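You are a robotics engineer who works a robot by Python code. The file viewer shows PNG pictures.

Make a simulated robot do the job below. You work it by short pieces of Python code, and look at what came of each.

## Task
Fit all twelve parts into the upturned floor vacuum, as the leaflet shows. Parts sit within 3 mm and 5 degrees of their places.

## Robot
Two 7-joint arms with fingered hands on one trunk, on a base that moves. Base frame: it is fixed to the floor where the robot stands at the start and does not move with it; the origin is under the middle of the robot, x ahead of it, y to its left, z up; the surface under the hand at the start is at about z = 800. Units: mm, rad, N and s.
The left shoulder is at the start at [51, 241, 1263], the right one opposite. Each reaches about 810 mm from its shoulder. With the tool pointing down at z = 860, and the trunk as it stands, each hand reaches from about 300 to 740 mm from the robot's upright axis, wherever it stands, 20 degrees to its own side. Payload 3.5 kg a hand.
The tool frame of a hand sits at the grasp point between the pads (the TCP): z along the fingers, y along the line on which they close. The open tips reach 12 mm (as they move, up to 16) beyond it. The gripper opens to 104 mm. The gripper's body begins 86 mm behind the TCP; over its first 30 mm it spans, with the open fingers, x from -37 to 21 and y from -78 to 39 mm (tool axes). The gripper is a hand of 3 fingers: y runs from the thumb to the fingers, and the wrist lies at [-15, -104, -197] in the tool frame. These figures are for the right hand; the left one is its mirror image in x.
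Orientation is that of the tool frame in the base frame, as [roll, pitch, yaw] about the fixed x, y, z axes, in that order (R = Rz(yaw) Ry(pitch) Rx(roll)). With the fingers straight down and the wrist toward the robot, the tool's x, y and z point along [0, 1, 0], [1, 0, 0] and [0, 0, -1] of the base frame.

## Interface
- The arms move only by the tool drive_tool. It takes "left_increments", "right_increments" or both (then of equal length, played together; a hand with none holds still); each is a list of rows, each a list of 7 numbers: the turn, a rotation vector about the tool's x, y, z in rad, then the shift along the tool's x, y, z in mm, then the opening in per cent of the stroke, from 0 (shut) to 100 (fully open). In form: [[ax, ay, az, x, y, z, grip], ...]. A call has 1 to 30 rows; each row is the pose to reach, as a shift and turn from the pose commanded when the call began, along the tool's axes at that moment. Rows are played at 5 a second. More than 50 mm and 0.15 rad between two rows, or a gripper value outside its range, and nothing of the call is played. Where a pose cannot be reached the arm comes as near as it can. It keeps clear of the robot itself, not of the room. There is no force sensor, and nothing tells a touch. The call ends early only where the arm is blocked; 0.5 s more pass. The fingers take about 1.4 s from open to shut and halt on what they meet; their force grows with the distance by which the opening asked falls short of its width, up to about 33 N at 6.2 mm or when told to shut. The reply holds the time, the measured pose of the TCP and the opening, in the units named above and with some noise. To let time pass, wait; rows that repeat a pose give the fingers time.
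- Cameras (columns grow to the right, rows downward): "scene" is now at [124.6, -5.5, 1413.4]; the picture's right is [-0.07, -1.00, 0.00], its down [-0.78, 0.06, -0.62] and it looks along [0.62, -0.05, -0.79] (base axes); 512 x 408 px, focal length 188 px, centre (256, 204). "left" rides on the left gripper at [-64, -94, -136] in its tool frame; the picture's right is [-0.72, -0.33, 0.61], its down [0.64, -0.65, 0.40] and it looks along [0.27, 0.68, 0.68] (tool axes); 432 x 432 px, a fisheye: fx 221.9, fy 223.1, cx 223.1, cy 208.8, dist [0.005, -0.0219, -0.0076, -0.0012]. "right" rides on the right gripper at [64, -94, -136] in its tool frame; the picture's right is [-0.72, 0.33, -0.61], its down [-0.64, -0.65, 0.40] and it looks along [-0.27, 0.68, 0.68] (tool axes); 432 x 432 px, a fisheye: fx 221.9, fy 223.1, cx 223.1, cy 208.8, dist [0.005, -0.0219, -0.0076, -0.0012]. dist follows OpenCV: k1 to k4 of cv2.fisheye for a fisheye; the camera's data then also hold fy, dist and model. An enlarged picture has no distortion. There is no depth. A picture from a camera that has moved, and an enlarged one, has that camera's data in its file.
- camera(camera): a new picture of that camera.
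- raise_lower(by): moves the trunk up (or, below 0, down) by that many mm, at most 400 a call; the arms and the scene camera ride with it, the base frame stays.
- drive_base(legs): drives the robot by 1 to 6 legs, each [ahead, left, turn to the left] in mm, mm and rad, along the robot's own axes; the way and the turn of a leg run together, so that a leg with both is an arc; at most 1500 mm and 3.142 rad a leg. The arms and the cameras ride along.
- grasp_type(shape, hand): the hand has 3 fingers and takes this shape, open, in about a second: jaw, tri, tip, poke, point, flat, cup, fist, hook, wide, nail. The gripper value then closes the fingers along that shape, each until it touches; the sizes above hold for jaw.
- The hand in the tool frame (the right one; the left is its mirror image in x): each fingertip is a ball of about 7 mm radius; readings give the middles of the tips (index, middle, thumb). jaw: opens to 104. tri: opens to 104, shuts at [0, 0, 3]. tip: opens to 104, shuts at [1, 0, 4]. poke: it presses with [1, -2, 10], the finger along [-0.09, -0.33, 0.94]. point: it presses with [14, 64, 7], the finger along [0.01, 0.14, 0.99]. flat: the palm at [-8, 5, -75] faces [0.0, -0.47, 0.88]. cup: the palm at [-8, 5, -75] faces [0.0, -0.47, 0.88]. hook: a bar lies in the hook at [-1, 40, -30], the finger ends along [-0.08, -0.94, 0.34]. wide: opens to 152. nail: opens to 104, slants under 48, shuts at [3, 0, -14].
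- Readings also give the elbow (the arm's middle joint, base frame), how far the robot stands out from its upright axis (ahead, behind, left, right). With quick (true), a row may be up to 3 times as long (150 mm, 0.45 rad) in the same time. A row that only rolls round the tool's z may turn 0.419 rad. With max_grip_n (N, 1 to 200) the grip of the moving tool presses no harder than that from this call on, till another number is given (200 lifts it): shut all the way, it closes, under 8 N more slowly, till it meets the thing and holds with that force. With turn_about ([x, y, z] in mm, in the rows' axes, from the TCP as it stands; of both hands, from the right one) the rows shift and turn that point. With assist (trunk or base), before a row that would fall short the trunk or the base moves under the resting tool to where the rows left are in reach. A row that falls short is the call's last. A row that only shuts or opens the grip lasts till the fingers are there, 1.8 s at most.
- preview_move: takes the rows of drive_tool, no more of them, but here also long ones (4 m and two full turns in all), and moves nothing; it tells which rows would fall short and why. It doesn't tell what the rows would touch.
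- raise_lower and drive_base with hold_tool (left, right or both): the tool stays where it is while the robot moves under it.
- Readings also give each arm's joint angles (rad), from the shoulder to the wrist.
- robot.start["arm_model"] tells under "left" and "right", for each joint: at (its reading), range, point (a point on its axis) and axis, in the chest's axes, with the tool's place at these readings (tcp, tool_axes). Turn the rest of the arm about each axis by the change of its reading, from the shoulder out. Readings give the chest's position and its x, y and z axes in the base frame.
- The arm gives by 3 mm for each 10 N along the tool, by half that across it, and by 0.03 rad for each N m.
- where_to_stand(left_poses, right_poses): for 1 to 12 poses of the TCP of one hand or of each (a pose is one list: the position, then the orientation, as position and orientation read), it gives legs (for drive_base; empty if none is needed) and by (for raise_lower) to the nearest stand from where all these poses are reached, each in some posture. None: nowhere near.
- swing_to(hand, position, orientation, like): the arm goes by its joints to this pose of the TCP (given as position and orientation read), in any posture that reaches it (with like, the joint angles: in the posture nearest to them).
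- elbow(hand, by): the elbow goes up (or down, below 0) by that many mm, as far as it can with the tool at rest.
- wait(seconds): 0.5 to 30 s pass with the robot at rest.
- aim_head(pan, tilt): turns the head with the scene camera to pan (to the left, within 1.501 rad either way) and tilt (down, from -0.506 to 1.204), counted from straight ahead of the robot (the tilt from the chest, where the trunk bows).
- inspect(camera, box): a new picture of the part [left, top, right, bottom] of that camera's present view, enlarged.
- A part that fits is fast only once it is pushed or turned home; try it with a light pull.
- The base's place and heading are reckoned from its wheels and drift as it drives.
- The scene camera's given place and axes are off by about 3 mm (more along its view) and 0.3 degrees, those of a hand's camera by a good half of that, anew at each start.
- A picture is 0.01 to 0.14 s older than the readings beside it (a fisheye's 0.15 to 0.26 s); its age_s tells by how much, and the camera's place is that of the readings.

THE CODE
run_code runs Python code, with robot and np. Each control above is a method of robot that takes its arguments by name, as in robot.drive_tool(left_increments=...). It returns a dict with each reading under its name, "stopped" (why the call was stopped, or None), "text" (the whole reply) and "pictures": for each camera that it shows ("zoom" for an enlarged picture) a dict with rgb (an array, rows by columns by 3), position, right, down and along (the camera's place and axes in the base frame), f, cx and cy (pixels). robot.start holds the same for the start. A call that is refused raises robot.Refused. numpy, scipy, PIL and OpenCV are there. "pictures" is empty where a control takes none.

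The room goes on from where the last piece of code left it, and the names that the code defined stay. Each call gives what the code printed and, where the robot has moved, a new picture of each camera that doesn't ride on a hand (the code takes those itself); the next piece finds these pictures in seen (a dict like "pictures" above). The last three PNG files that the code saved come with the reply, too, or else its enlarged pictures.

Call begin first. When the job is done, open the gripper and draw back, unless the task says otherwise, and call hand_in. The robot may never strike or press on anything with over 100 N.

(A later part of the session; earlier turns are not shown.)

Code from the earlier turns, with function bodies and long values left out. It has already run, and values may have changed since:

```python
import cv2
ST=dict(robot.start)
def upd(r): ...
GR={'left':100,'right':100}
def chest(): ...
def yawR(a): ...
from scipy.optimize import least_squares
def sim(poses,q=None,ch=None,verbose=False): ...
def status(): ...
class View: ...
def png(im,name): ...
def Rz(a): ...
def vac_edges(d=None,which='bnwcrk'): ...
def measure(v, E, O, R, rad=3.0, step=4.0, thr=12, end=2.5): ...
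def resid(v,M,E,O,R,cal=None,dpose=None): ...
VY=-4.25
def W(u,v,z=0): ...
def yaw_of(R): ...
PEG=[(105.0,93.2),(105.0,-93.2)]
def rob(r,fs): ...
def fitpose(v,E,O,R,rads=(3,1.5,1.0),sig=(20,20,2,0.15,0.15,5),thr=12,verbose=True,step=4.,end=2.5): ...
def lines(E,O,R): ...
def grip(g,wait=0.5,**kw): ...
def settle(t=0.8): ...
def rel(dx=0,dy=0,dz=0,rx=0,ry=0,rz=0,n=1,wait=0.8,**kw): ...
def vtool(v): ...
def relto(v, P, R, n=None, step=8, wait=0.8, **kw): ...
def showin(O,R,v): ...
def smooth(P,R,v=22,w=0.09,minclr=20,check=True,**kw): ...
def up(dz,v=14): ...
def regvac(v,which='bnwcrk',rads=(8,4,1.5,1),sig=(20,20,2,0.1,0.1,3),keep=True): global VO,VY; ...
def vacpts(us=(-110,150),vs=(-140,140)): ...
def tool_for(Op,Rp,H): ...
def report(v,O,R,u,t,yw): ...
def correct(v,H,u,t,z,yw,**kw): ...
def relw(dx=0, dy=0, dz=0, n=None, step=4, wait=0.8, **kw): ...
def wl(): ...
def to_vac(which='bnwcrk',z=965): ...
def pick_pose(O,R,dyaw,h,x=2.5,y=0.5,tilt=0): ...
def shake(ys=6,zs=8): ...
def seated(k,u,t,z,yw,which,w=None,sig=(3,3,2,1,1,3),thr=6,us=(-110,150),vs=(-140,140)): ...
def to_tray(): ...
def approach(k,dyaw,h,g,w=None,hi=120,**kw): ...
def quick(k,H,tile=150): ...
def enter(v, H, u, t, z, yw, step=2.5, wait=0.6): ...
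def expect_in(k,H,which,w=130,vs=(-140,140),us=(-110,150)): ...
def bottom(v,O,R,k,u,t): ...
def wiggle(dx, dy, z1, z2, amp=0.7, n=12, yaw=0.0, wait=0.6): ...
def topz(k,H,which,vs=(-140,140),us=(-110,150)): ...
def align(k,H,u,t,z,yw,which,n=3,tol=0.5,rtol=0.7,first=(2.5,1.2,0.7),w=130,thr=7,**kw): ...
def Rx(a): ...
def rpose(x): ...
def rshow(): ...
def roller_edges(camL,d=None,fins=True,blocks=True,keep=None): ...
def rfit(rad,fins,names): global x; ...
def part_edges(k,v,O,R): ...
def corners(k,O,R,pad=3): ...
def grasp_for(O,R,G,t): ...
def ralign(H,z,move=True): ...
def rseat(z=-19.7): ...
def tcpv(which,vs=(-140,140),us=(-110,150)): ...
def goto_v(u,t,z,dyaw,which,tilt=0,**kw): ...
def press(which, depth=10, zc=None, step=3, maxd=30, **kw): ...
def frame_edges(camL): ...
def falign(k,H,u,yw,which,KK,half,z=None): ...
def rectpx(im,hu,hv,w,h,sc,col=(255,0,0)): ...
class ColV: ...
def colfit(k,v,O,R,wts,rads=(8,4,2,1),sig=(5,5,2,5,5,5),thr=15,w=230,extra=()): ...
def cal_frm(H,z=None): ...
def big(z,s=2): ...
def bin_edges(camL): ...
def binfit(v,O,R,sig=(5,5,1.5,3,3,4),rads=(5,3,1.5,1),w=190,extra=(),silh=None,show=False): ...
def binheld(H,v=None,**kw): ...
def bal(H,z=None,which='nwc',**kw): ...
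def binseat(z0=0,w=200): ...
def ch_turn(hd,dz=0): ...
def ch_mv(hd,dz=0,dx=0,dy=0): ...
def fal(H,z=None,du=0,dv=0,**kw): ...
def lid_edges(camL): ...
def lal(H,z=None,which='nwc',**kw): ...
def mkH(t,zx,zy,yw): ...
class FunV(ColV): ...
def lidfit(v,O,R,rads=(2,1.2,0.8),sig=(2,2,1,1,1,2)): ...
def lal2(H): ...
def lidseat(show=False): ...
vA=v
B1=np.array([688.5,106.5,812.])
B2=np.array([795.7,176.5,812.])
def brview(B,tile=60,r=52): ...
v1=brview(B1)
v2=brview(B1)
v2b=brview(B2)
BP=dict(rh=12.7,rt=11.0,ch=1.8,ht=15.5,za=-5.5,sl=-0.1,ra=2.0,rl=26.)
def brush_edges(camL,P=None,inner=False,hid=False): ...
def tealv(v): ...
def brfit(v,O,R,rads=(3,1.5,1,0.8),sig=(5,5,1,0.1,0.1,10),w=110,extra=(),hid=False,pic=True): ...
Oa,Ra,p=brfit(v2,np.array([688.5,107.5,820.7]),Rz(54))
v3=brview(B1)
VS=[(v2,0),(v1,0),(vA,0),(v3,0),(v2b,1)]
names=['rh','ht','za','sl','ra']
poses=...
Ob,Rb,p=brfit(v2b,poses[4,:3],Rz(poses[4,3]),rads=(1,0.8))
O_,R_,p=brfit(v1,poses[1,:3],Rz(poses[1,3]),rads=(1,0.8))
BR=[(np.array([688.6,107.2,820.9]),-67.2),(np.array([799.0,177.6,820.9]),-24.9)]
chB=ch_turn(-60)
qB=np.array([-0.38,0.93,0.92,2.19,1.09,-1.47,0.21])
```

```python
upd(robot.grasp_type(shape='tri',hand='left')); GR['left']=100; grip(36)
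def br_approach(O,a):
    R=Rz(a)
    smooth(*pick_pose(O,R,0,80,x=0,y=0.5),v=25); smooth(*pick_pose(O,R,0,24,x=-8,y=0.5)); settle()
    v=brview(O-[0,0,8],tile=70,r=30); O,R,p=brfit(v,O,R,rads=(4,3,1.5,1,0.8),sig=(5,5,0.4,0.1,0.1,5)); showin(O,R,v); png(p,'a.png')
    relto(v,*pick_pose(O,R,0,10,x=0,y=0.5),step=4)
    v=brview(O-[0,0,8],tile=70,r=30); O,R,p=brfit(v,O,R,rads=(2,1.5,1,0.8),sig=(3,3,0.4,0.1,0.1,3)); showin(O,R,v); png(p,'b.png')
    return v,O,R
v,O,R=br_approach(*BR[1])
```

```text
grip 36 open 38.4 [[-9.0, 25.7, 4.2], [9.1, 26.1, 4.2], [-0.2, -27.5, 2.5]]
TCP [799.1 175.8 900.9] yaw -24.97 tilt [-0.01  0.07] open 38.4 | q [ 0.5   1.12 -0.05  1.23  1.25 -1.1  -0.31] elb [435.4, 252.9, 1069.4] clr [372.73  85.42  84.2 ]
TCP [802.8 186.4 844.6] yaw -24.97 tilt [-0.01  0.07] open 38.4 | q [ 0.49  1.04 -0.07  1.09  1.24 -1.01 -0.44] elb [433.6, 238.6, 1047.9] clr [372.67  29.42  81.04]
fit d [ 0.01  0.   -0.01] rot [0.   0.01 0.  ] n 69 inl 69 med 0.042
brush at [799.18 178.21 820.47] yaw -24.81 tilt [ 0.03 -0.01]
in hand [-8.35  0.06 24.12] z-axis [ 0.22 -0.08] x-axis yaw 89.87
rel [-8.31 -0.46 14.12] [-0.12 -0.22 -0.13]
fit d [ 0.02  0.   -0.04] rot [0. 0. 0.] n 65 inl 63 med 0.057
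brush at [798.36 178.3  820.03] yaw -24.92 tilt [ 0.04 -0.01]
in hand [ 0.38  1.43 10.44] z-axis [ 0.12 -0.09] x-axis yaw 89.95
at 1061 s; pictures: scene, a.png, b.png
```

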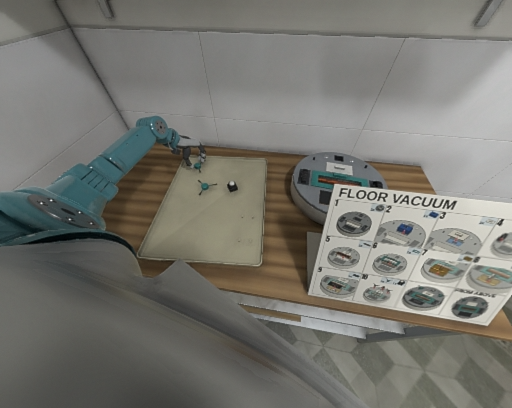

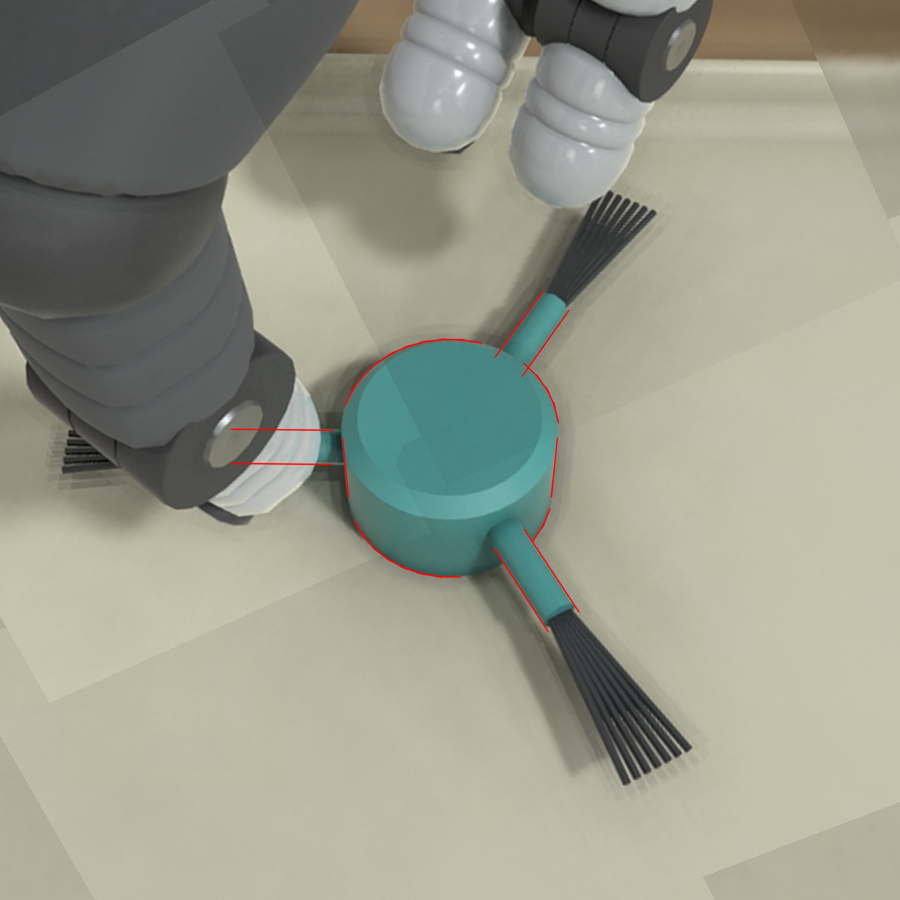

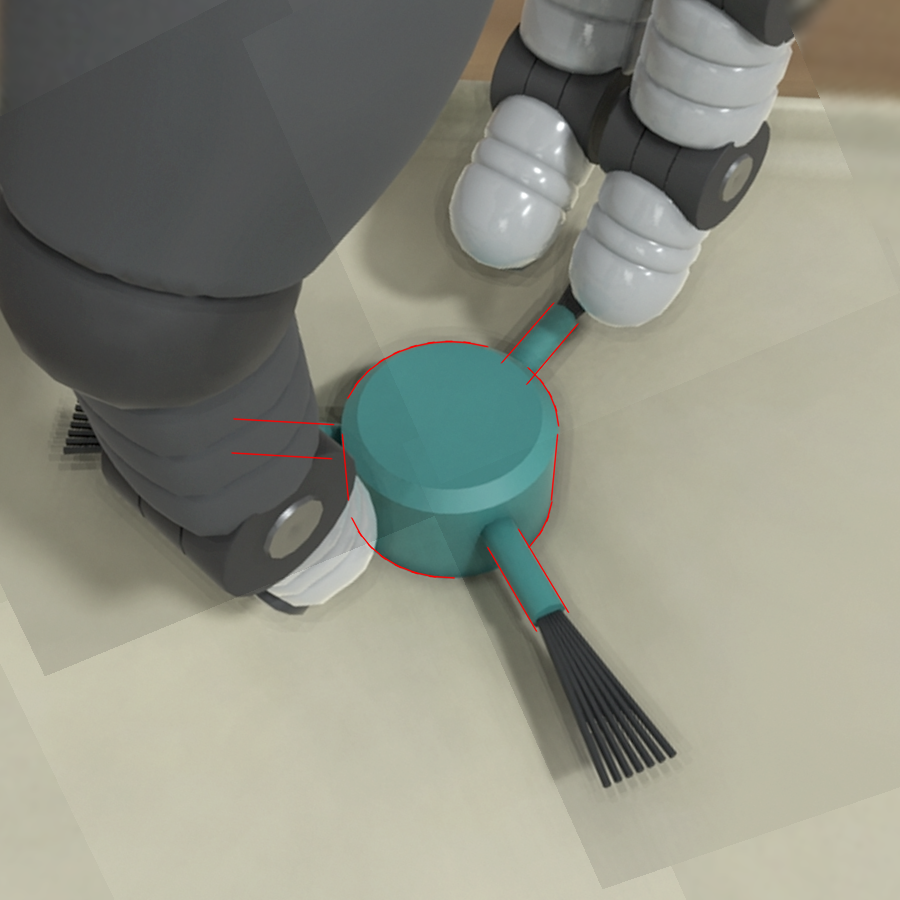

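```python
def brheld(H,v=None,sig=(1.5,1.5,0.7,5,5,6),rads=(2.5,1.5,1,0.8),**kw):
    if v is None:
        v=View(); p_,Rt=vtool(v); B=p_+Rt@H[0]-[0,0,8]; v.add(B+np.array([[30*np.cos(a),30*np.sin(a),z] for a in np.arange(0,6.28,0.5) for z in(-7,10)]),70)
    p_,Rt=vtool(v); O,R,p=brfit(v,p_+Rt@H[0],Rt@H[1],rads=rads,sig=sig,**kw); H=showin(O,R,v); print(ST['left_opening'],ST['left_fingertips']); return v,O,R,p,H
def br_grasp(v,O,R):
    grip(30)
    P,Rt=pick_pose(O,R,0,-0.8,x=0,y=0.5,tilt=-1.5); relto(v,P,Rt,step=2)
    H=(Rt.T@(O-P),Rt.T@R)
    v,O,R,p,H=brheld(H,sig=(2,2,0.7,1,1,3)); 
    grip(10,wait=1.0,max_grip_n=7)
    v,O,R,p,H=brheld(H); png(p,'a.png')
    rel(dz=-6,n=3,wait=1.0)
    v,O,R,p,H=brheld(H); png(p,'b.png'); return H
H=br_grasp(v,O,R)
```

```text
grip 30 open 32.5 [[-9.4, 22.5, 3.5], [9.3, 22.3, 4.0], [0.2, -23.4, 2.8]]
rel [ 0.37  0.95 11.26] [-1.64 -0.11 -0.05]
fit d [-0.1  -0.01  0.14] rot [0.11 0.21 0.01] n 59 inl 57 med 0.075
brush at [800.18 176.97 821.74] yaw -22.56 tilt [ 4.44 -0.69]
in hand [-0.    1.29 -1.39] z-axis [1.09 5.71] x-axis yaw 87.52
32.5 [[-9.4, 22.5, 3.5], [9.3, 22.3, 4.0], [0.2, -23.4, 2.8]]
grip 10 open 22.1 [[-8.8, 17.3, 4.0], [8.8, 16.1, 2.3], [-0.1, -17.0, 2.1]]
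fit d [-0.05  0.    0.06] rot [-0.02 -0.    0.01] n 48 inl 47 med 0.058
brush at [801.86 176.21 822.12] yaw -23.16 tilt [ 4.15 -3.81]
in hand [ 0.02  3.17 -1.84] z-axis [-1.87  6.75] x-axis yaw 88.12
22.1 [[-8.8, 17.3, 4.0], [8.8, 16.1, 2.3], [-0.1, -17.0, 2.1]]
fit d [ 0.01  0.   -0.02] rot [-0.  0.  0.] n 47 inl 47 med 0.054
brush at [801.78 177.15 828.23] yaw -23.13 tilt [ 4.37 -3.89]
in hand [ 0.05  3.2  -1.75] z-axis [-1.89  6.95] x-axis yaw 88.17
22.1 [[-8.8, 17.3, 4.0], [8.8, 16.1, 2.3], [-0.1, -17.0, 2.1]]
at 1069 s; pictures: scene, a.png, b.png
```

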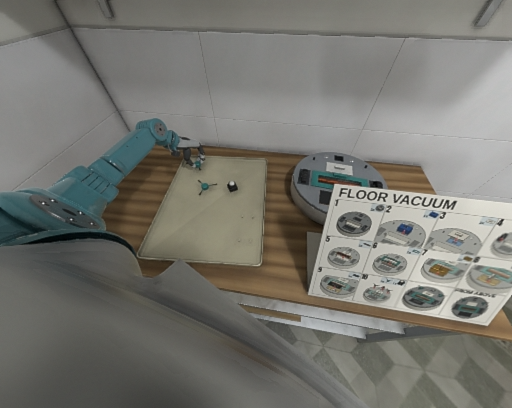

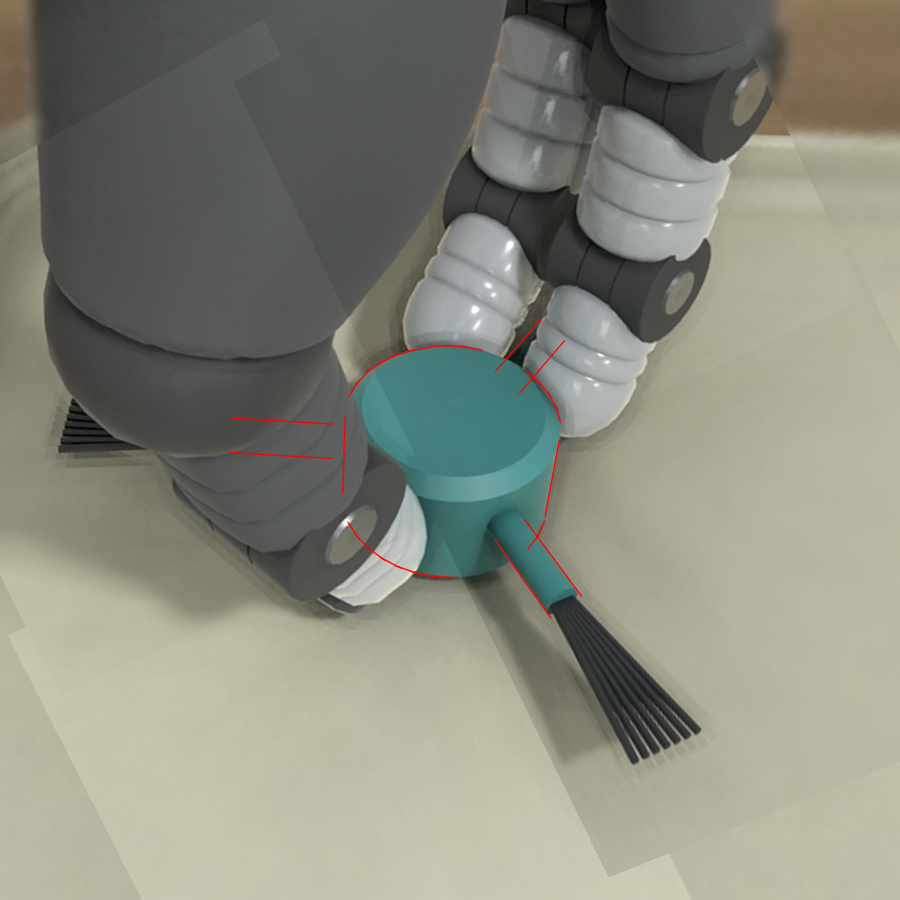

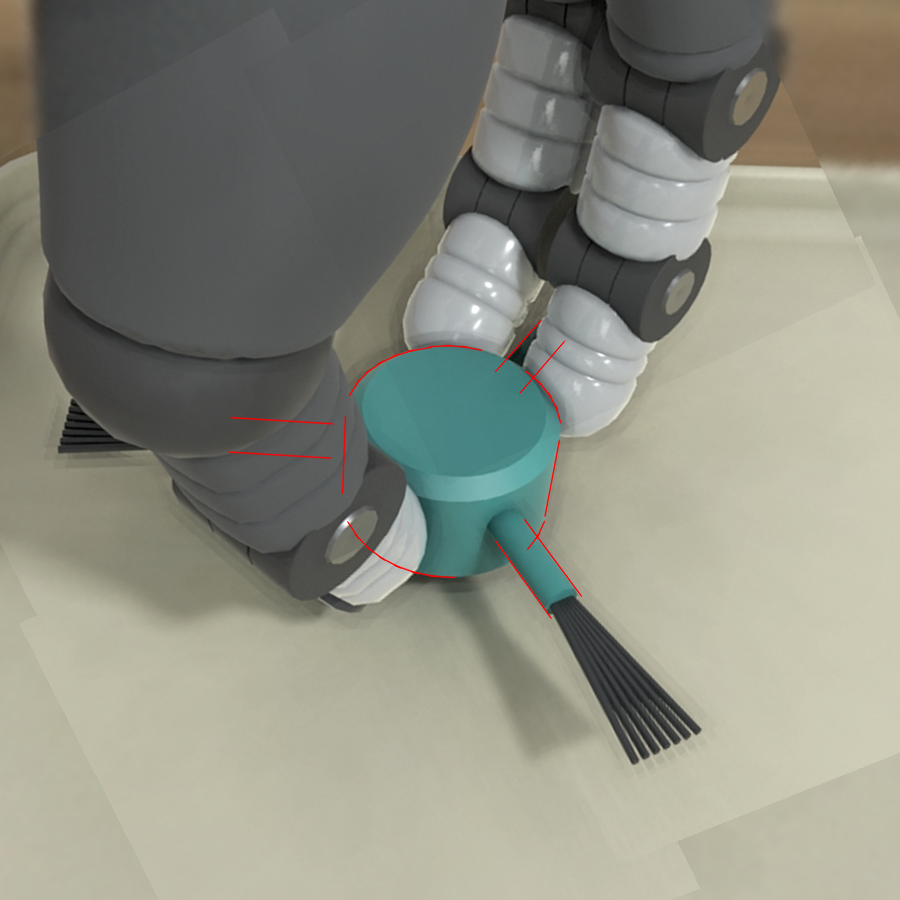

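```python
FP=dict(w0=1.7,w1=4.6,r1=47.3,z1=-6.8,rt=11.1,ch=1.8)
def fan_edges(camL,F=None):
    F=F or FP; E=[]; c=np.array(camL,float)
    def ed(A,B,out,pol):
        n=np.cross(B-A,c-(A+B)/2); n/=np.linalg.norm(n); return (A,B,n if n@out>0 else -n,pol)
    for k in range(3):
        a=k*2*np.pi/3; u=np.array([np.cos(a),np.sin(a),0]); t=np.array([-u[1],u[0],0]); Z=np.array([0,0,1.])
        for s in(1,-1):
            A=u*26.5+s*t*F['w0']+Z*BP['za']; B=u*F['r1']+s*t*F['w1']+Z*F['z1']; E.append(ed(A+(B-A)*0.1,B,s*t,1))
        E.append(ed(u*F['r1']+t*(F['w1']+1)+Z*F['z1'],u*F['r1']-t*(F['w1']+1)+Z*F['z1'],u,1))
    az=np.arctan2(c[1],c[0])
    for a in az+np.arange(-1.1,1.11,0.2):
        for r,z in((F['rt'],0),(BP['rh'],-F['ch'])):
            da=0.1; A=np.array([r*np.cos(a-da)/np.cos(da),r*np.sin(a-da)/np.cos(da),z]); B=np.array([r*np.cos(a+da)/np.cos(da),r*np.sin(a+da)/np.cos(da),z])
            E.append(ed(A,B,np.array([np.cos(a),np.sin(a),0]),1 if z==0 else -1))
    return E
CV=[(v2,poses[0]),(v2b,poses[4]),(v1,poses[1]),(v3,poses[3])]
fn=['w0','w1','r1','z1','rt','ch']
for rad in(2.5,1.2,0.8):
    Ms=[measure(v,fan_edges(Rz(p[3]).T@(v.frame()[0]-p[:3])),p[:3],Rz(p[3]),rad,step=1.5,thr=5,end=2.0) for v,p in CV]
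    f=lambda x:np.concatenate([rob(resid(v,M,fan_edges(Rz(p[3]).T@(v.frame()[0]-p[:3]),dict(zip(fn,x))),p[:3],Rz(p[3])),0.15) for (v,p),M in zip(CV,Ms)])
    s=least_squares(f,[FP[n] for n in fn]); FP.update(zip(fn,map(float,s.x))); print({k:round(x,2) for k,x in FP.items()},np.median(np.abs(f(s.x))))
p=poses[4]; png(v2b.persp(p[:3]-[0,0,7],110,900,gamma=0.8,lines=[(lines(fan_edges(Rz(p[3]).T@(v2b.frame()[0]-p[:3])),p[:3],Rz(p[3])),(255,0,0))]),'a.png')
```

```text
{'w0': 1.74, 'w1': 4.46, 'r1': 46.83, 'z1': -6.82, 'rt': 10.8, 'ch': 1.86} 0.06547078924739971
{'w0': 1.73, 'w1': 4.46, 'r1': 46.83, 'z1': -6.81, 'rt': 10.8, 'ch': 1.86} 0.06393663419270113
{'w0': 1.71, 'w1': 4.47, 'r1': 46.83, 'z1': -6.8, 'rt': 10.8, 'ch': 1.86} 0.05106057747992717
at 1069 s; pictures: a.png
```

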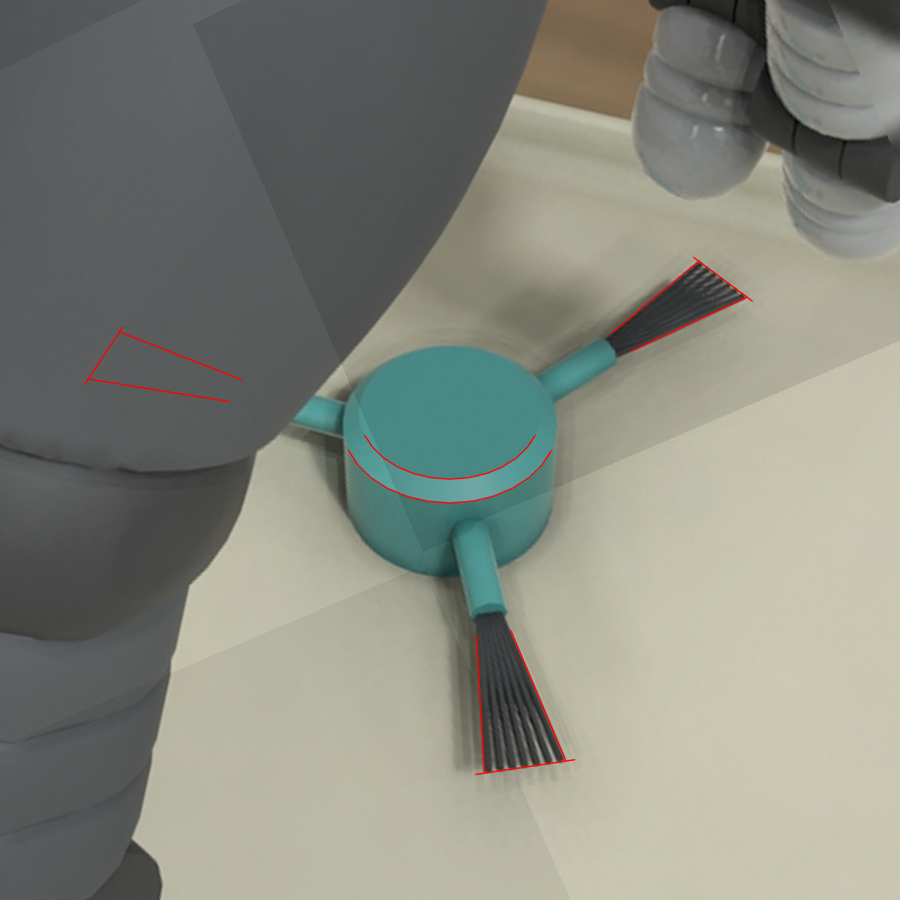

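```python
BP['rt']=10.9
def brfit2(v,O,R,rads=(2,1.2,0.8,0.6),sig=(1.5,1.5,1,5,5,6),w=110,extra=(),inhand_=True,hid=False,pic=True):
    O0=O.copy();R0=R.copy(); x=np.zeros(6); sig=np.array(sig,float); tv=tealv(v)
    OR=lambda x:(O0+x[:3],cv2.Rodrigues(np.radians(x[3:]))[0]@R0)
    for rad in rads:
        O,R=OR(x); cl=R.T@(v.frame()[0]-O); E1=brush_edges(cl,hid=hid); E2=fan_edges(cl)
        if inhand_:
            def ok(e):
                m=(e[0]+e[1])/2; r=np.hypot(m[0],m[1]); a=np.degrees(np.arctan2(m[1],m[0]))
                if r>15 and abs(a)<30: return False
                if 15<r<30 and 90<a<150: return False
                if r<15 and (a>75 or a<-160): return False
                return True
            E1=[e for e in E1 if ok(e)]; E2=[e for e in E2 if ok(e)]
            E2=[((e[0]+(e[1]-e[0])*0.5,*e[1:]) if (30<np.hypot(*((e[0]+e[1])/2)[:2])<44 and (e[0]+e[1])[1]>20) else e) for e in E2]
        M1=measure(tv,E1,O,R,rad,step=1.5,thr=20,end=2.0); M2=measure(v,E2,O,R,rad,step=1.5,thr=5,end=2.0); fs=max(0.12,rad/6)
        rr=lambda x:np.concatenate([resid(v,M1,E1,*OR(x)),resid(v,M2,E2,*OR(x))])
        s=least_squares(lambda x:np.concatenate([rob(rr(x),fs),0.15*x/sig]),x); x=s.x
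    O,R=OR(x); r=rr(x); cov=np.linalg.inv(s.jac.T@s.jac)*0.08**2
    print('brush',O,'yaw',round(yaw_of(R),2),'tilt',np.degrees(R[:2,2]),'n',len(M1),len(M2),'inl',int((np.abs(r)<0.2).sum()),'med',round(float(np.median(np.abs(r))),3),'sd',np.sqrt(np.diag(cov)))
    return O,R,(v.persp(O+R@[0,0,-7],w,900,lines=[(lines(E1+E2,O,R),(255,0,0))]+list(extra),gamma=0.8) if pic else None)
def brheld(H,v=None,**kw):
    if v is None: v=View()
    p_,Rt=vtool(v); B=p_+Rt@H[0]-[0,0,8]; v.add(B+np.array([[50*np.cos(a),50*np.sin(a),z] for a in np.arange(0,6.28,0.5) for z in(-3,3)]),75)
    O,R,p=brfit2(v,p_+Rt@H[0],Rt@H[1],**kw); H=showin(O,R,v); print('  hole in hand',H[0]+H[1]@[0,0,-BP['ht']],ST['left_opening'],ST['left_fingertips']); return v,O,R,p,H
v,O,R,p,H=brheld(H)
shake(ys=3,zs=4)
v,O,R,p,H=brheld(H); png(p,'a.png')
```

```text
brush [801.81 177.22 828.34] yaw -23.33 tilt [ 2.94 -3.14] n 37 58 inl 90 med 0.031 sd [0.08 0.02 0.11 0.11 0.14 0.06]
in hand [ 0.13  3.2  -1.86] z-axis [-1.81  5.35] x-axis yaw 88.37
  hole in hand [ 0.62  1.74 13.72] 22.1 [[-8.8, 17.3, 4.0], [8.8, 16.1, 2.3], [-0.1, -17.0, 2.1]]
brush [801.35 177.82 827.33] yaw -24.67 tilt [ 3.64 -1.13] n 35 59 inl 89 med 0.029 sd [0.09 0.02 0.11 0.1  0.14 0.06]
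in hand [ 0.55  2.93 -1.36] z-axis [0.31 5.14] x-axis yaw 89.72
  hole in hand [ 0.47  1.53 14.24] 20.0 [[-8.8, 17.3, 4.0], [7.9, 16.5, 3.6], [0.3, -17.1, 3.5]]
at 1075 s; pictures: scene, a.png
```

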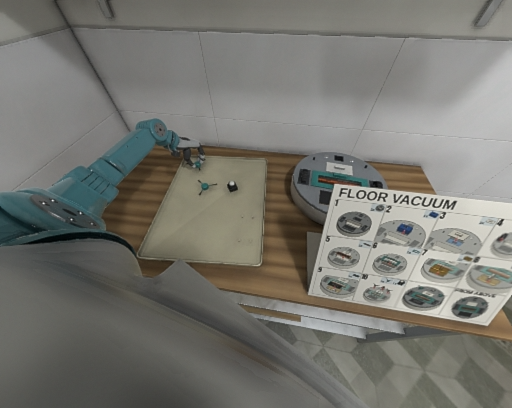

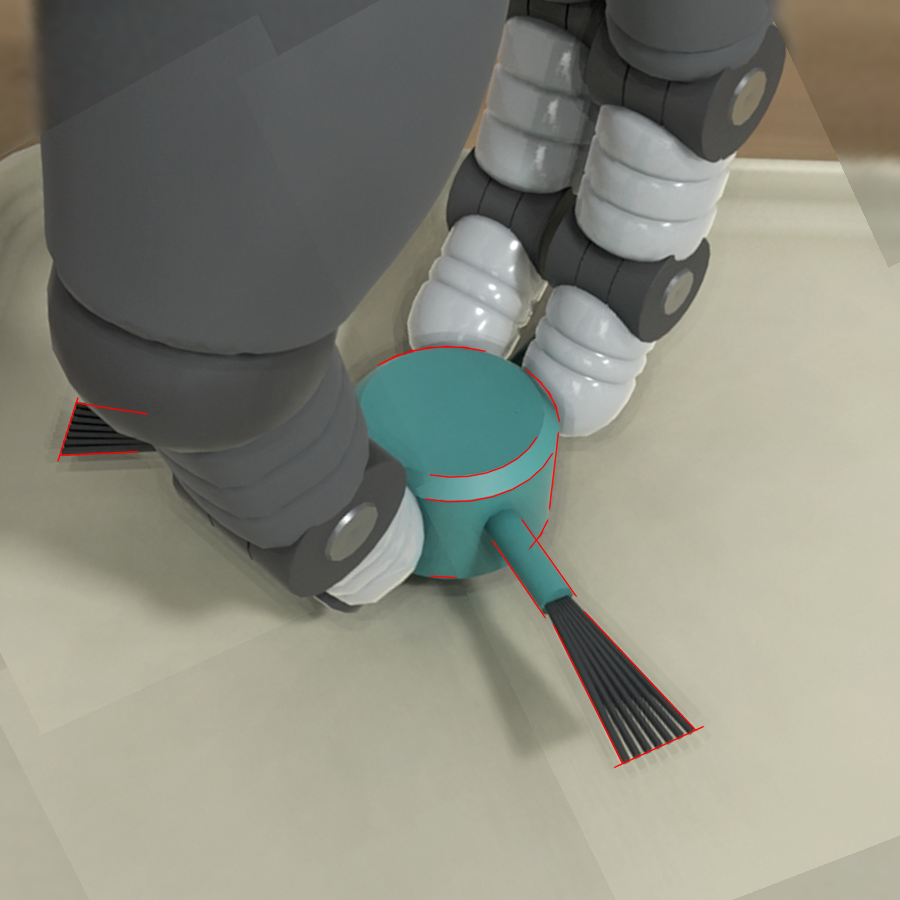

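```python
settle(4); v,O,R,p,H=brheld(H,pic=False)
up(120,v=20); v,O,R,p,H=brheld(H,pic=False)
v=to_vac('wc',z=960); v,O,R,p,H=brheld(H); png(p,'a.png'); print(PEG)
```

```text
brush [801.26 177.58 827.4 ] yaw -22.91 tilt [ 3.02 -1.96] n 37 60 inl 90 med 0.03 sd [0.08 0.02 0.11 0.1  0.15 0.06]
in hand [ 0.31  2.95 -1.43] z-axis [-0.71  4.92] x-axis yaw 87.95
  hole in hand [ 0.51  1.61 14.17] 20.7 [[-8.8, 17.3, 4.0], [9.3, 16.5, 3.8], [0.3, -17.1, 3.5]]
TCP [798.8 179.  944.4] yaw -24.91 tilt [ 1.18 -0.67] open 21.6 | q [ 0.51  1.18 -0.01  1.28  1.28 -1.16 -0.28] elb [432.6, 263.0, 1087.1] clr [372.73 129.5   84.6 ]
brush [801.67 178.17 946.19] yaw -24.55 tilt [3.34 0.16] n 36 58 inl 89 med 0.027 sd [0.09 0.02 0.11 0.09 0.15 0.06]
in hand [ 0.96  2.79 -1.75] z-axis [1.3  4.27] x-axis yaw 89.55
  hole in hand [ 0.6   1.63 13.86] 21.6 [[-9.9, 16.9, 3.6], [9.3, 16.5, 3.8], [0.9, -17.3, 3.2]]
TCP [617.  157.5 960.4] yaw -14.88 tilt [ 0.42 -0.35] open 21.5 | q [-0.36  0.87  0.92  2.21  1.06 -1.48  0.2 ] elb [292.0, 290.7, 1018.1] clr [372.44 145.99 262.28]
base [86.1, -149.1, -1.039] None
TCP [ 698.1 -196.7  961.4] yaw -49.09 tilt [ 0.14 -0.6 ] open 21.8 | q [-0.36  0.87  0.92  2.21  1.06 -1.48  0.2 ] elb [503.7, 97.2, 1017.8] clr [108.62 146.76 200.04]
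fit d [-0.49  1.4  -0.97] rot [ 0.11 -0.04  0.11] n 118 inl 115 med 0.048
vac [ 724.18 -371.5   873.02] -5.58
brush [ 699.32 -197.7   962.94] yaw -48.33 tilt [ 4.46 -2.38] n 35 57 inl 84 med 0.034 sd [0.08 0.03 0.11 0.1  0.15 0.06]
in hand [ 0.77  2.95 -2.21] z-axis [1.55 5.1 ] x-axis yaw 89.21
  hole in hand [ 0.34  1.56 13.38] 21.8 [[-8.5, 16.8, 4.6], [9.3, 16.5, 3.8], [1.7, -16.3, 2.0]]
[(105.0, 93.2), (105.0, -93.2)]
at 1088 s; pictures: scene, a.png
```

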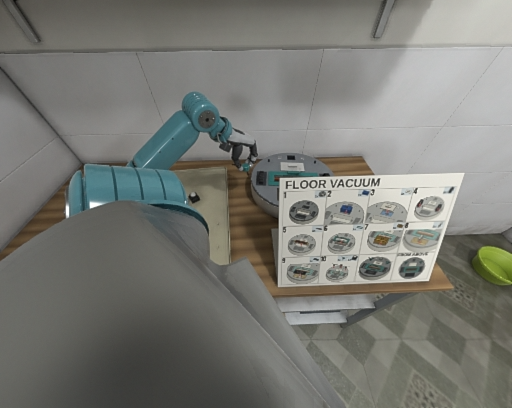

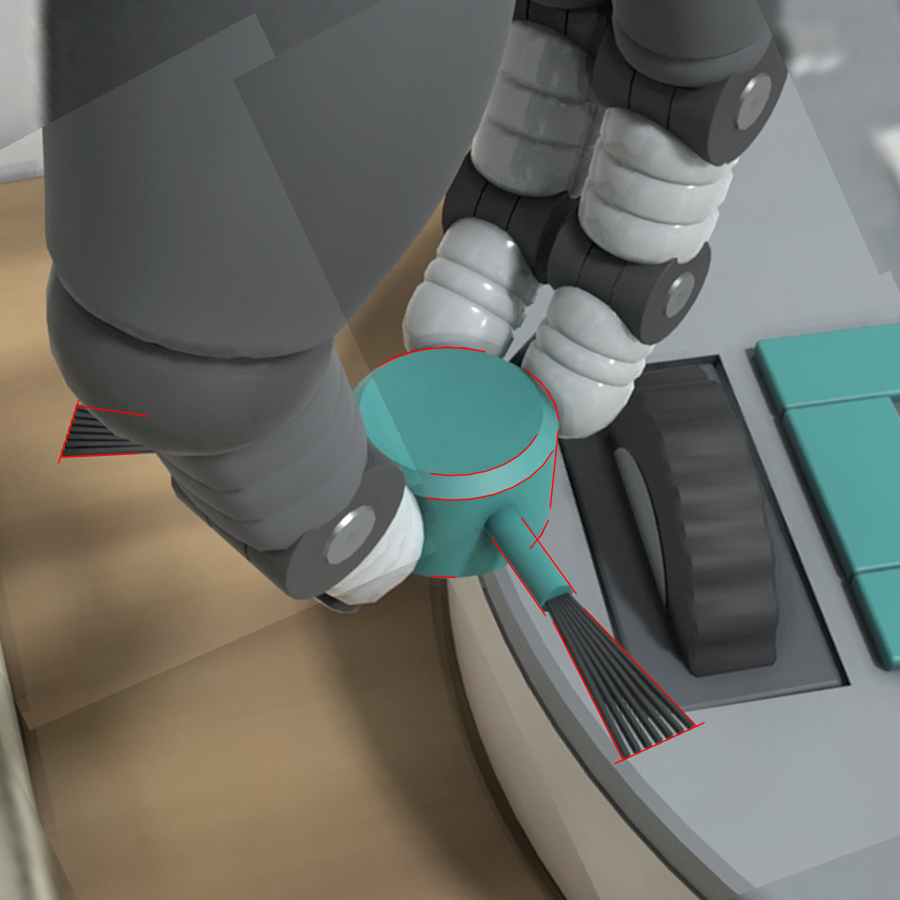

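```python
def peg_edges(camL,r=3.85,h=10.7):
    E=[]; c=np.array(camL,float); az=np.arctan2(c[1],c[0])
    def ed(A,B,out):
        n=np.cross(B-A,c-(A+B)/2); n/=np.linalg.norm(n); return (A,B,n if n@out>0 else -n,1)
    for a in az+np.arange(0,2*np.pi,np.pi/10):
        cr=np.cos(a-az)
        if abs(cr)<0.2: continue
        z=0 if cr>0 else h; rr=r if cr>0 else r-PEGB; da=0.15
        E.append(ed(np.array([rr*np.cos(a-da)/np.cos(da),rr*np.sin(a-da)/np.cos(da),z]),np.array([rr*np.cos(a+da)/np.cos(da),rr*np.sin(a+da)/np.cos(da),z]),np.array([np.cos(a),np.sin(a),0])))
    for s in(1,-1):
        a=az+s*np.arccos(r/np.hypot(c[0],c[1])); n=np.array([np.cos(a),np.sin(a),0]); E.append(ed(n*r,n*r+[0,0,h],n))
    return E
PEGB=0.0
def pegfit(v,pg):
    Ov,Rv=v.vac; O=Ov+Rv@[*pg,0]; v.add(O+np.array([[x,y,z] for x in(-6,6) for y in(-6,6) for z in(0,11)]),50)
    E=peg_edges(Rv.T@(v.frame()[0]-O)); O2,R2=fitpose(v,E,O,Rv,rads=(2,1,0.7),sig=(3,3,0.01,0.01,0.01,0.01),thr=8,step=1,end=1.5)
    t=Rv.T@(O2-Ov); print('peg in vac',t); return t[:2],v.persp(O2+[0,0,5],30,450,gamma=0.7,lines=[(lines(E,O2,R2),(255,0,0))])
pg=PEG[1]
P1=tool_for(W(*pg,85),Rz(VY-60),H); print(sim([P1],verbose=True))
smooth([760,-330,960],P1[1]); smooth(*P1); smooth(*tool_for(W(*pg,66),Rz(VY-60),H)); settle()
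v=View(vacpts(),tile=110); Ov,Rv=regvac(v,'wc',rads=(3,1.5,1))
t,p=pegfit(v,pg); png(p,'b.png')
png(v.persp(W(60,-70,0),330,1000,gamma=0.8,lines=[(lines(vac_edges(which='wc'),Ov,Rv),(0,255,0))]),'a.png')
```

```text
[ 817.88 -472.24  956.5 ] [ 1.09  0.81 -0.44  1.1   0.99 -1.15 -0.21] elb [ 605.88 -146.86 1076.97] [ 91.27 137.16  94.46]
(array([ 1.09,  0.81, -0.44,  1.1 ,  0.99, -1.15, -0.21]), array([ 89.54, 137.16,  94.46,   0.35]), np.float64(0.13907790987012084))
TCP [ 758.2 -328.8  959.4] yaw -66.76 tilt [ 3.36 -3.88] open 20.8 | q [ 0.18  1.26  0.13  1.77  1.25 -1.05  0.03] elb [592.5, 31.9, 1094.4] clr [112.83 138.87 153.72]
TCP [ 818.8 -472.4  958.2] yaw -66.3 tilt [ 3.45 -4.14] open 21.0 | q [ 1.09  0.79 -0.41  1.09  0.97 -1.17 -0.22] elb [602.3, -148.8, 1075.4] clr [ 88.2  136.91  93.18]
TCP [ 818.3 -471.2  935.2] yaw -66.19 tilt [ 3.46 -4.14] open 21.1 | q [ 1.04  0.79 -0.4   1.07  0.97 -1.12 -0.23] elb [601.7, -146.9, 1064.5] clr [ 88.13 115.29  92.72]
fit d [ 1.87 -2.83 -0.64] rot [ 0.01 -0.01 -0.12] n 81 inl 80 med 0.015
vac [ 726.04 -374.33  873.35] -5.7
fit d [-0.53  0.44 -0.  ] rot [-0. -0. -0.] n 29 inl 22 med 0.054
peg in vac [104.43 -92.82   0.  ]
at 1096 s; pictures: scene, b.png, a.png
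```

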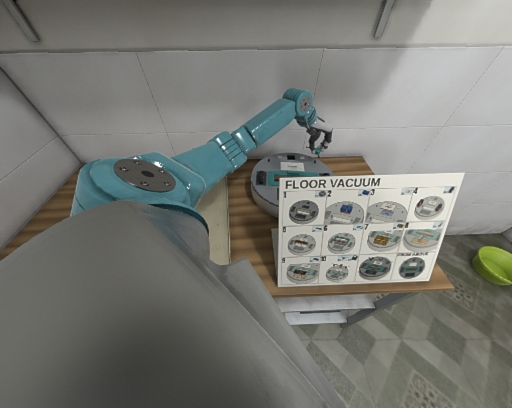

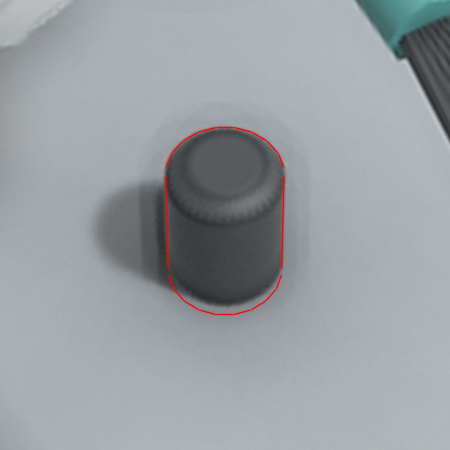

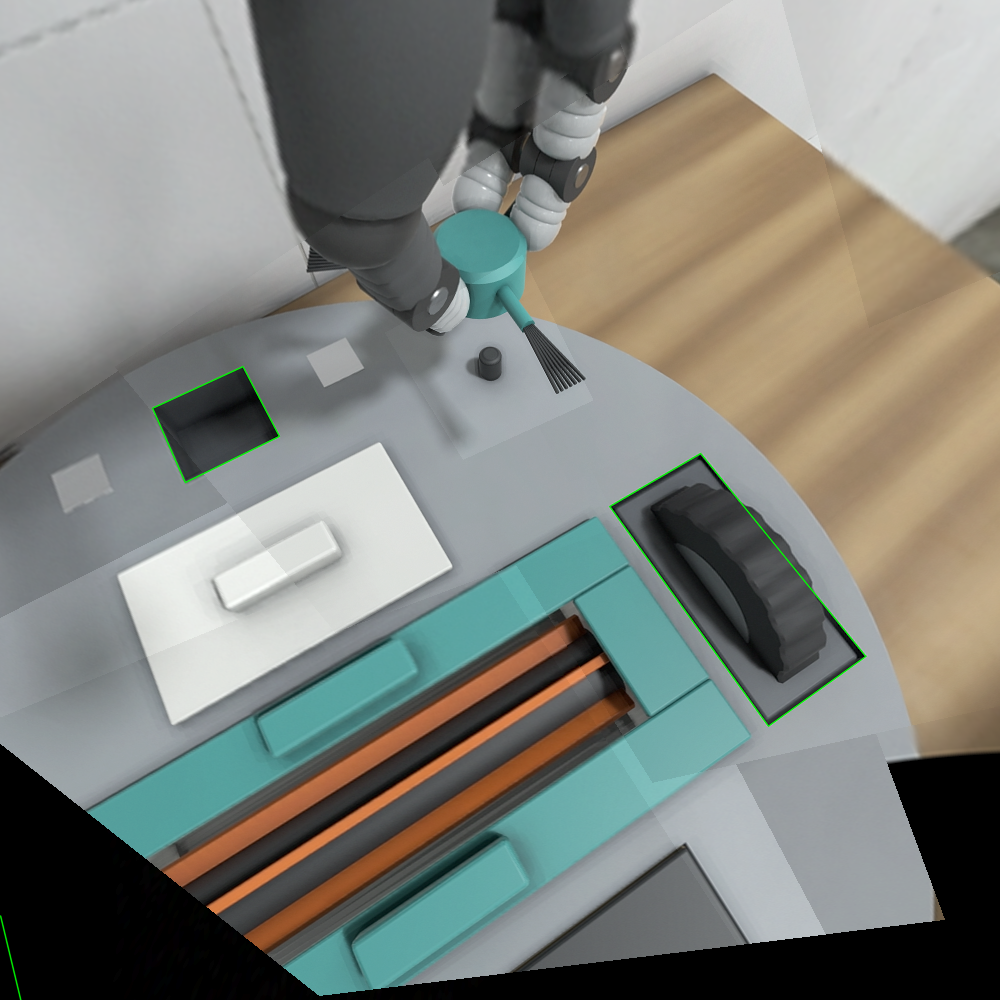

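```python
def bral(H,pg,z=None,which='wc',hid=False):
    v=View(); v.add(vacpts(us=(-40,155)),120); Ov,Rv=regvac(v,which,rads=(2.5,1.2,0.8))
    v,O,R,p,H=brheld(H,v=v,hid=hid,extra=[(lines(peg_edges(Rv.T@(v.frame()[0]-Ov)-[*pg,0]),Ov+Rv@[*pg,0],Rv),(0,255,0))]); e,er=report(v,O,R,*pg,-60)
    eb=Rv.T@(O+R@[0,0,-BP['ht']]-Ov)-[*pg,0]; print('    hole',eb,'TCP z',(vtool(v)[0]-Ov)[2])
    if z is not None: correct(v,H,*pg,z,-60,wait=0.6)
    return v,p,H,eb
v,p,H,eb=bral(H,pg,36)
v,p,H,eb=bral(H,pg,29.5)
v,p,H,eb=bral(H,pg); png(p,'a.png'); status()
```

```text
fit d [-0.04  0.01 -0.64] rot [ 0.02 -0.01  0.01] n 80 inl 80 med 0.011
vac [ 726.   -374.32  873.35] -5.69
brush [ 820.86 -474.15  936.89] yaw -66.44 tilt [-0.92  0.55] n 36 56 inl 89 med 0.021 sd [0.08 0.06 0.1  0.11 0.13 0.06]
in hand [ 0.8   3.24 -1.43] z-axis [0.87 4.31] x-axis yaw 90.2
  hole in hand [ 0.56  2.06 14.18] 21.1 [[-9.6, 16.5, 3.4], [9.3, 16.5, 3.8], [0.9, -16.4, 2.8]]
>>> part offset (u,v) and top height [-0.69  3.29 63.55] rot [-0.47 -0.96 -0.74]
    hole [-0.43  3.16 47.9 ] TCP z 61.806378896448564
rel [-1.78  0.69 27.64] [ 0.9  -0.54 -0.77]
fit d [ 0.08  0.01 -0.8 ] rot [-0.02  0.01 -0.  ] n 78 inl 77 med 0.013
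vac [ 726.08 -374.31  873.19] -5.69
brush [ 820.13 -476.95  909.63] yaw -63.97 tilt [-0.84  1.55] n 35 61 inl 91 med 0.026 sd [0.07 0.05 0.1  0.11 0.13 0.06]
in hand [ 0.47  2.91 -1.19] z-axis [1.02 2.79] x-axis yaw 88.19
  hole in hand [ 0.19  2.15 14.45] 19.8 [[-9.6, 16.5, 3.4], [9.3, 16.5, 3.8], [0.3, -16.8, 2.2]]
>>> part offset (u,v) and top height [-1.24  0.38 36.43] rot [-1.46 -0.97  1.72]
    hole [-0.96 -0.01 20.78] TCP z 35.02344599800381
rel [0.82 0.35 6.91] [ 1.72 -0.25  1.74]
fit d [-0.89  0.14 -1.61] rot [-0.03  0.03  0.13] n 77 inl 77 med 0.025
vac [ 725.19 -374.18  872.37] -5.57
brush [ 820.39 -477.05  901.99] yaw -65.53 tilt [0.56 0.13] n 36 61 inl 92 med 0.029 sd [0.07 0.06 0.11 0.11 0.14 0.06]
in hand [ 0.41  2.78 -1.45] z-axis [1.21 2.61] x-axis yaw 88.29
  hole in hand [ 0.08  2.07 14.19] 19.8 [[-9.6, 16.5, 3.4], [9.3, 16.5, 3.8], [0.3, -16.8, 2.2]]
>>> part offset (u,v) and top height [-0.29  0.02 29.63] rot [-0.15  0.51  0.03]
    hole [-0.43 -0.02 13.98] TCP z 28.04639633631257
TCP [ 819.4 -475.   900.8] yaw -67.34 tilt [ 1.6  -2.04] open 19.8 | q [ 1.07  0.73 -0.42  0.93  0.98 -1.09 -0.33] elb [596.3, -163.4, 1062.5] clr [73.72 84.12 91.04]
at 1099 s; pictures: scene, a.png
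```

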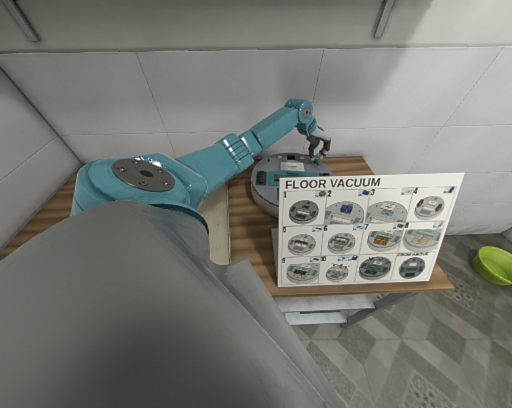

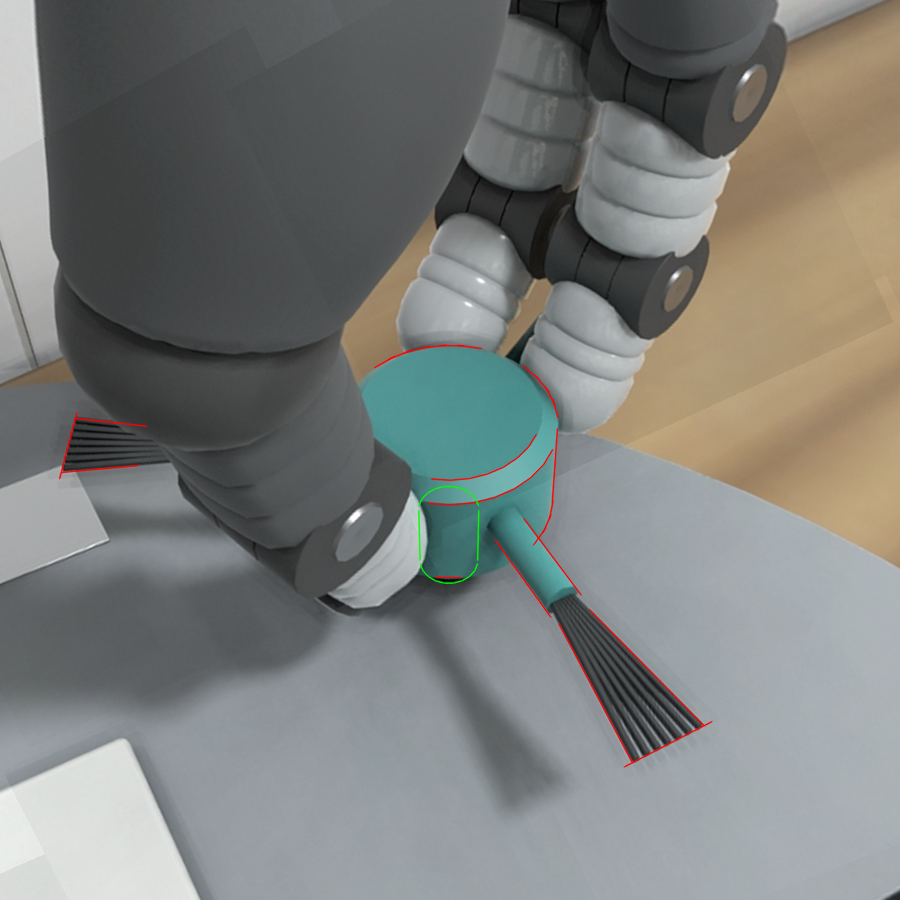

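```python
wiggle(0.2,0,2.5,8,amp=0.5,n=12)
v,p,H,eb=bral(H,pg); png(p,'a.png')
```

```text
fit d [ 0.47 -0.24 -1.34] rot [-0.01 -0.02  0.02] n 79 inl 78 med 0.01
vac [ 725.66 -374.41  872.64] -5.55
brush [ 821.47 -477.28  894.62] yaw -66.9 tilt [ 0.4  -0.36] n 36 59 inl 90 med 0.034 sd [0.07 0.06 0.11 0.11 0.14 0.06]
in hand [ 0.62  2.86 -1.61] z-axis [0.97 3.03] x-axis yaw 89.69
  hole in hand [ 0.35  2.03 14.02] 20.3 [[-9.6, 16.5, 3.4], [9.3, 16.5, 3.8], [0.3, -16.8, 2.2]]
>>> part offset (u,v) and top height [ 0.31  0.07 21.92] rot [ 0.33  0.46 -1.36]
    hole [0.19 0.16 6.26] TCP z 20.237080693865096
at 1103 s; pictures: scene, a.png
```

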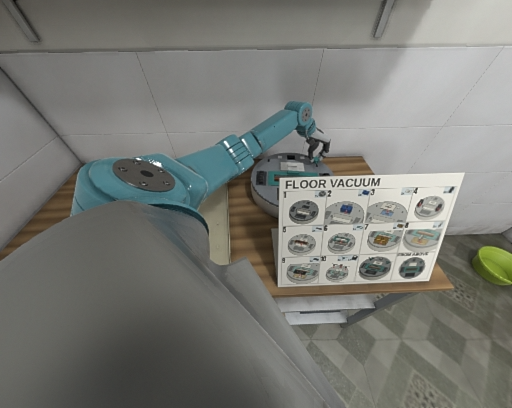

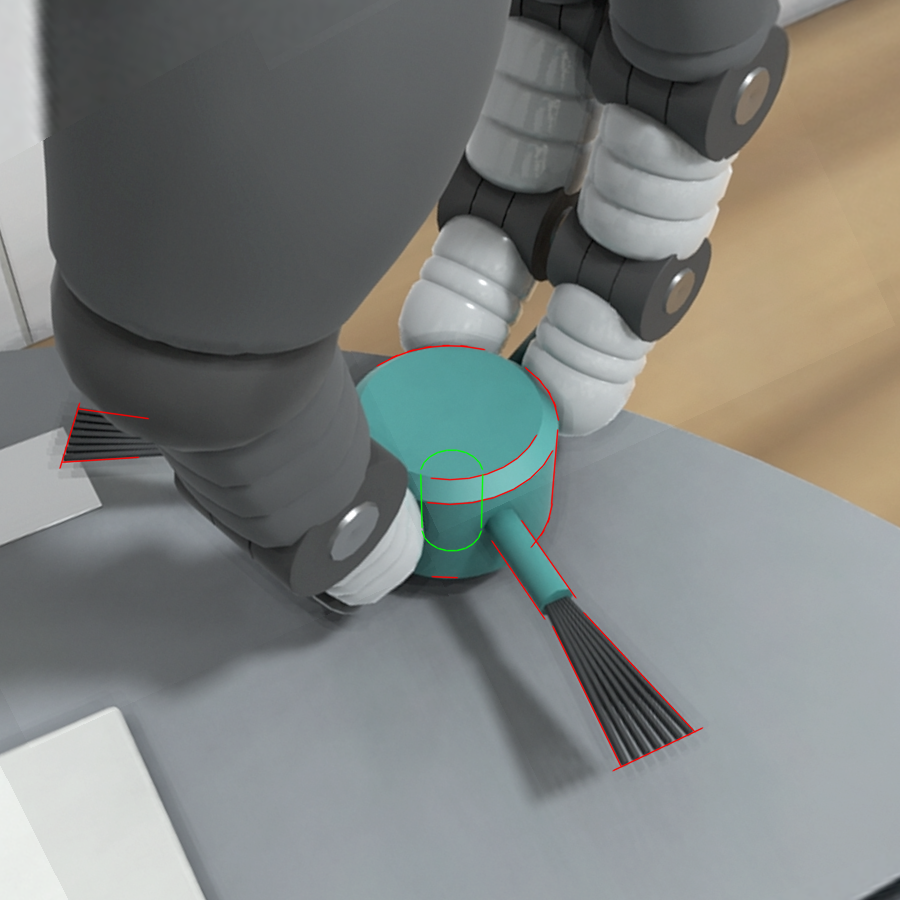

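```python
rel(rz=-0.8,wait=0.5); relw(dx=-0.2,dz=-7.5,step=1.2,wait=0.6)
v,p,H,eb=bral(H,pg); png(p,'a.png')
```

```text
fit d [-0.8   0.36 -1.13] rot [-0.01  0.03 -0.01] n 76 inl 75 med 0.023
vac [ 724.86 -374.05  872.85] -5.56
brush [ 820.58 -476.99  888.56] yaw -64.97 tilt [0.14 0.5 ] n 35 57 inl 85 med 0.037 sd [0.07 0.06 0.11 0.11 0.13 0.07]
in hand [ 0.32  2.79 -1.98] z-axis [1.   2.22] x-axis yaw 88.23
  hole in hand [ 0.05  2.19 13.66] 20.3 [[-9.6, 16.5, 3.4], [9.3, 16.5, 3.8], [0.3, -16.8, 2.2]]
>>> part offset (u,v) and top height [ 0.24  0.01 15.73] rot [-0.5   0.07  0.59]
    hole [ 0.22 -0.13  0.07] TCP z 13.595542048899802
at 1106 s; pictures: scene, a.png
```

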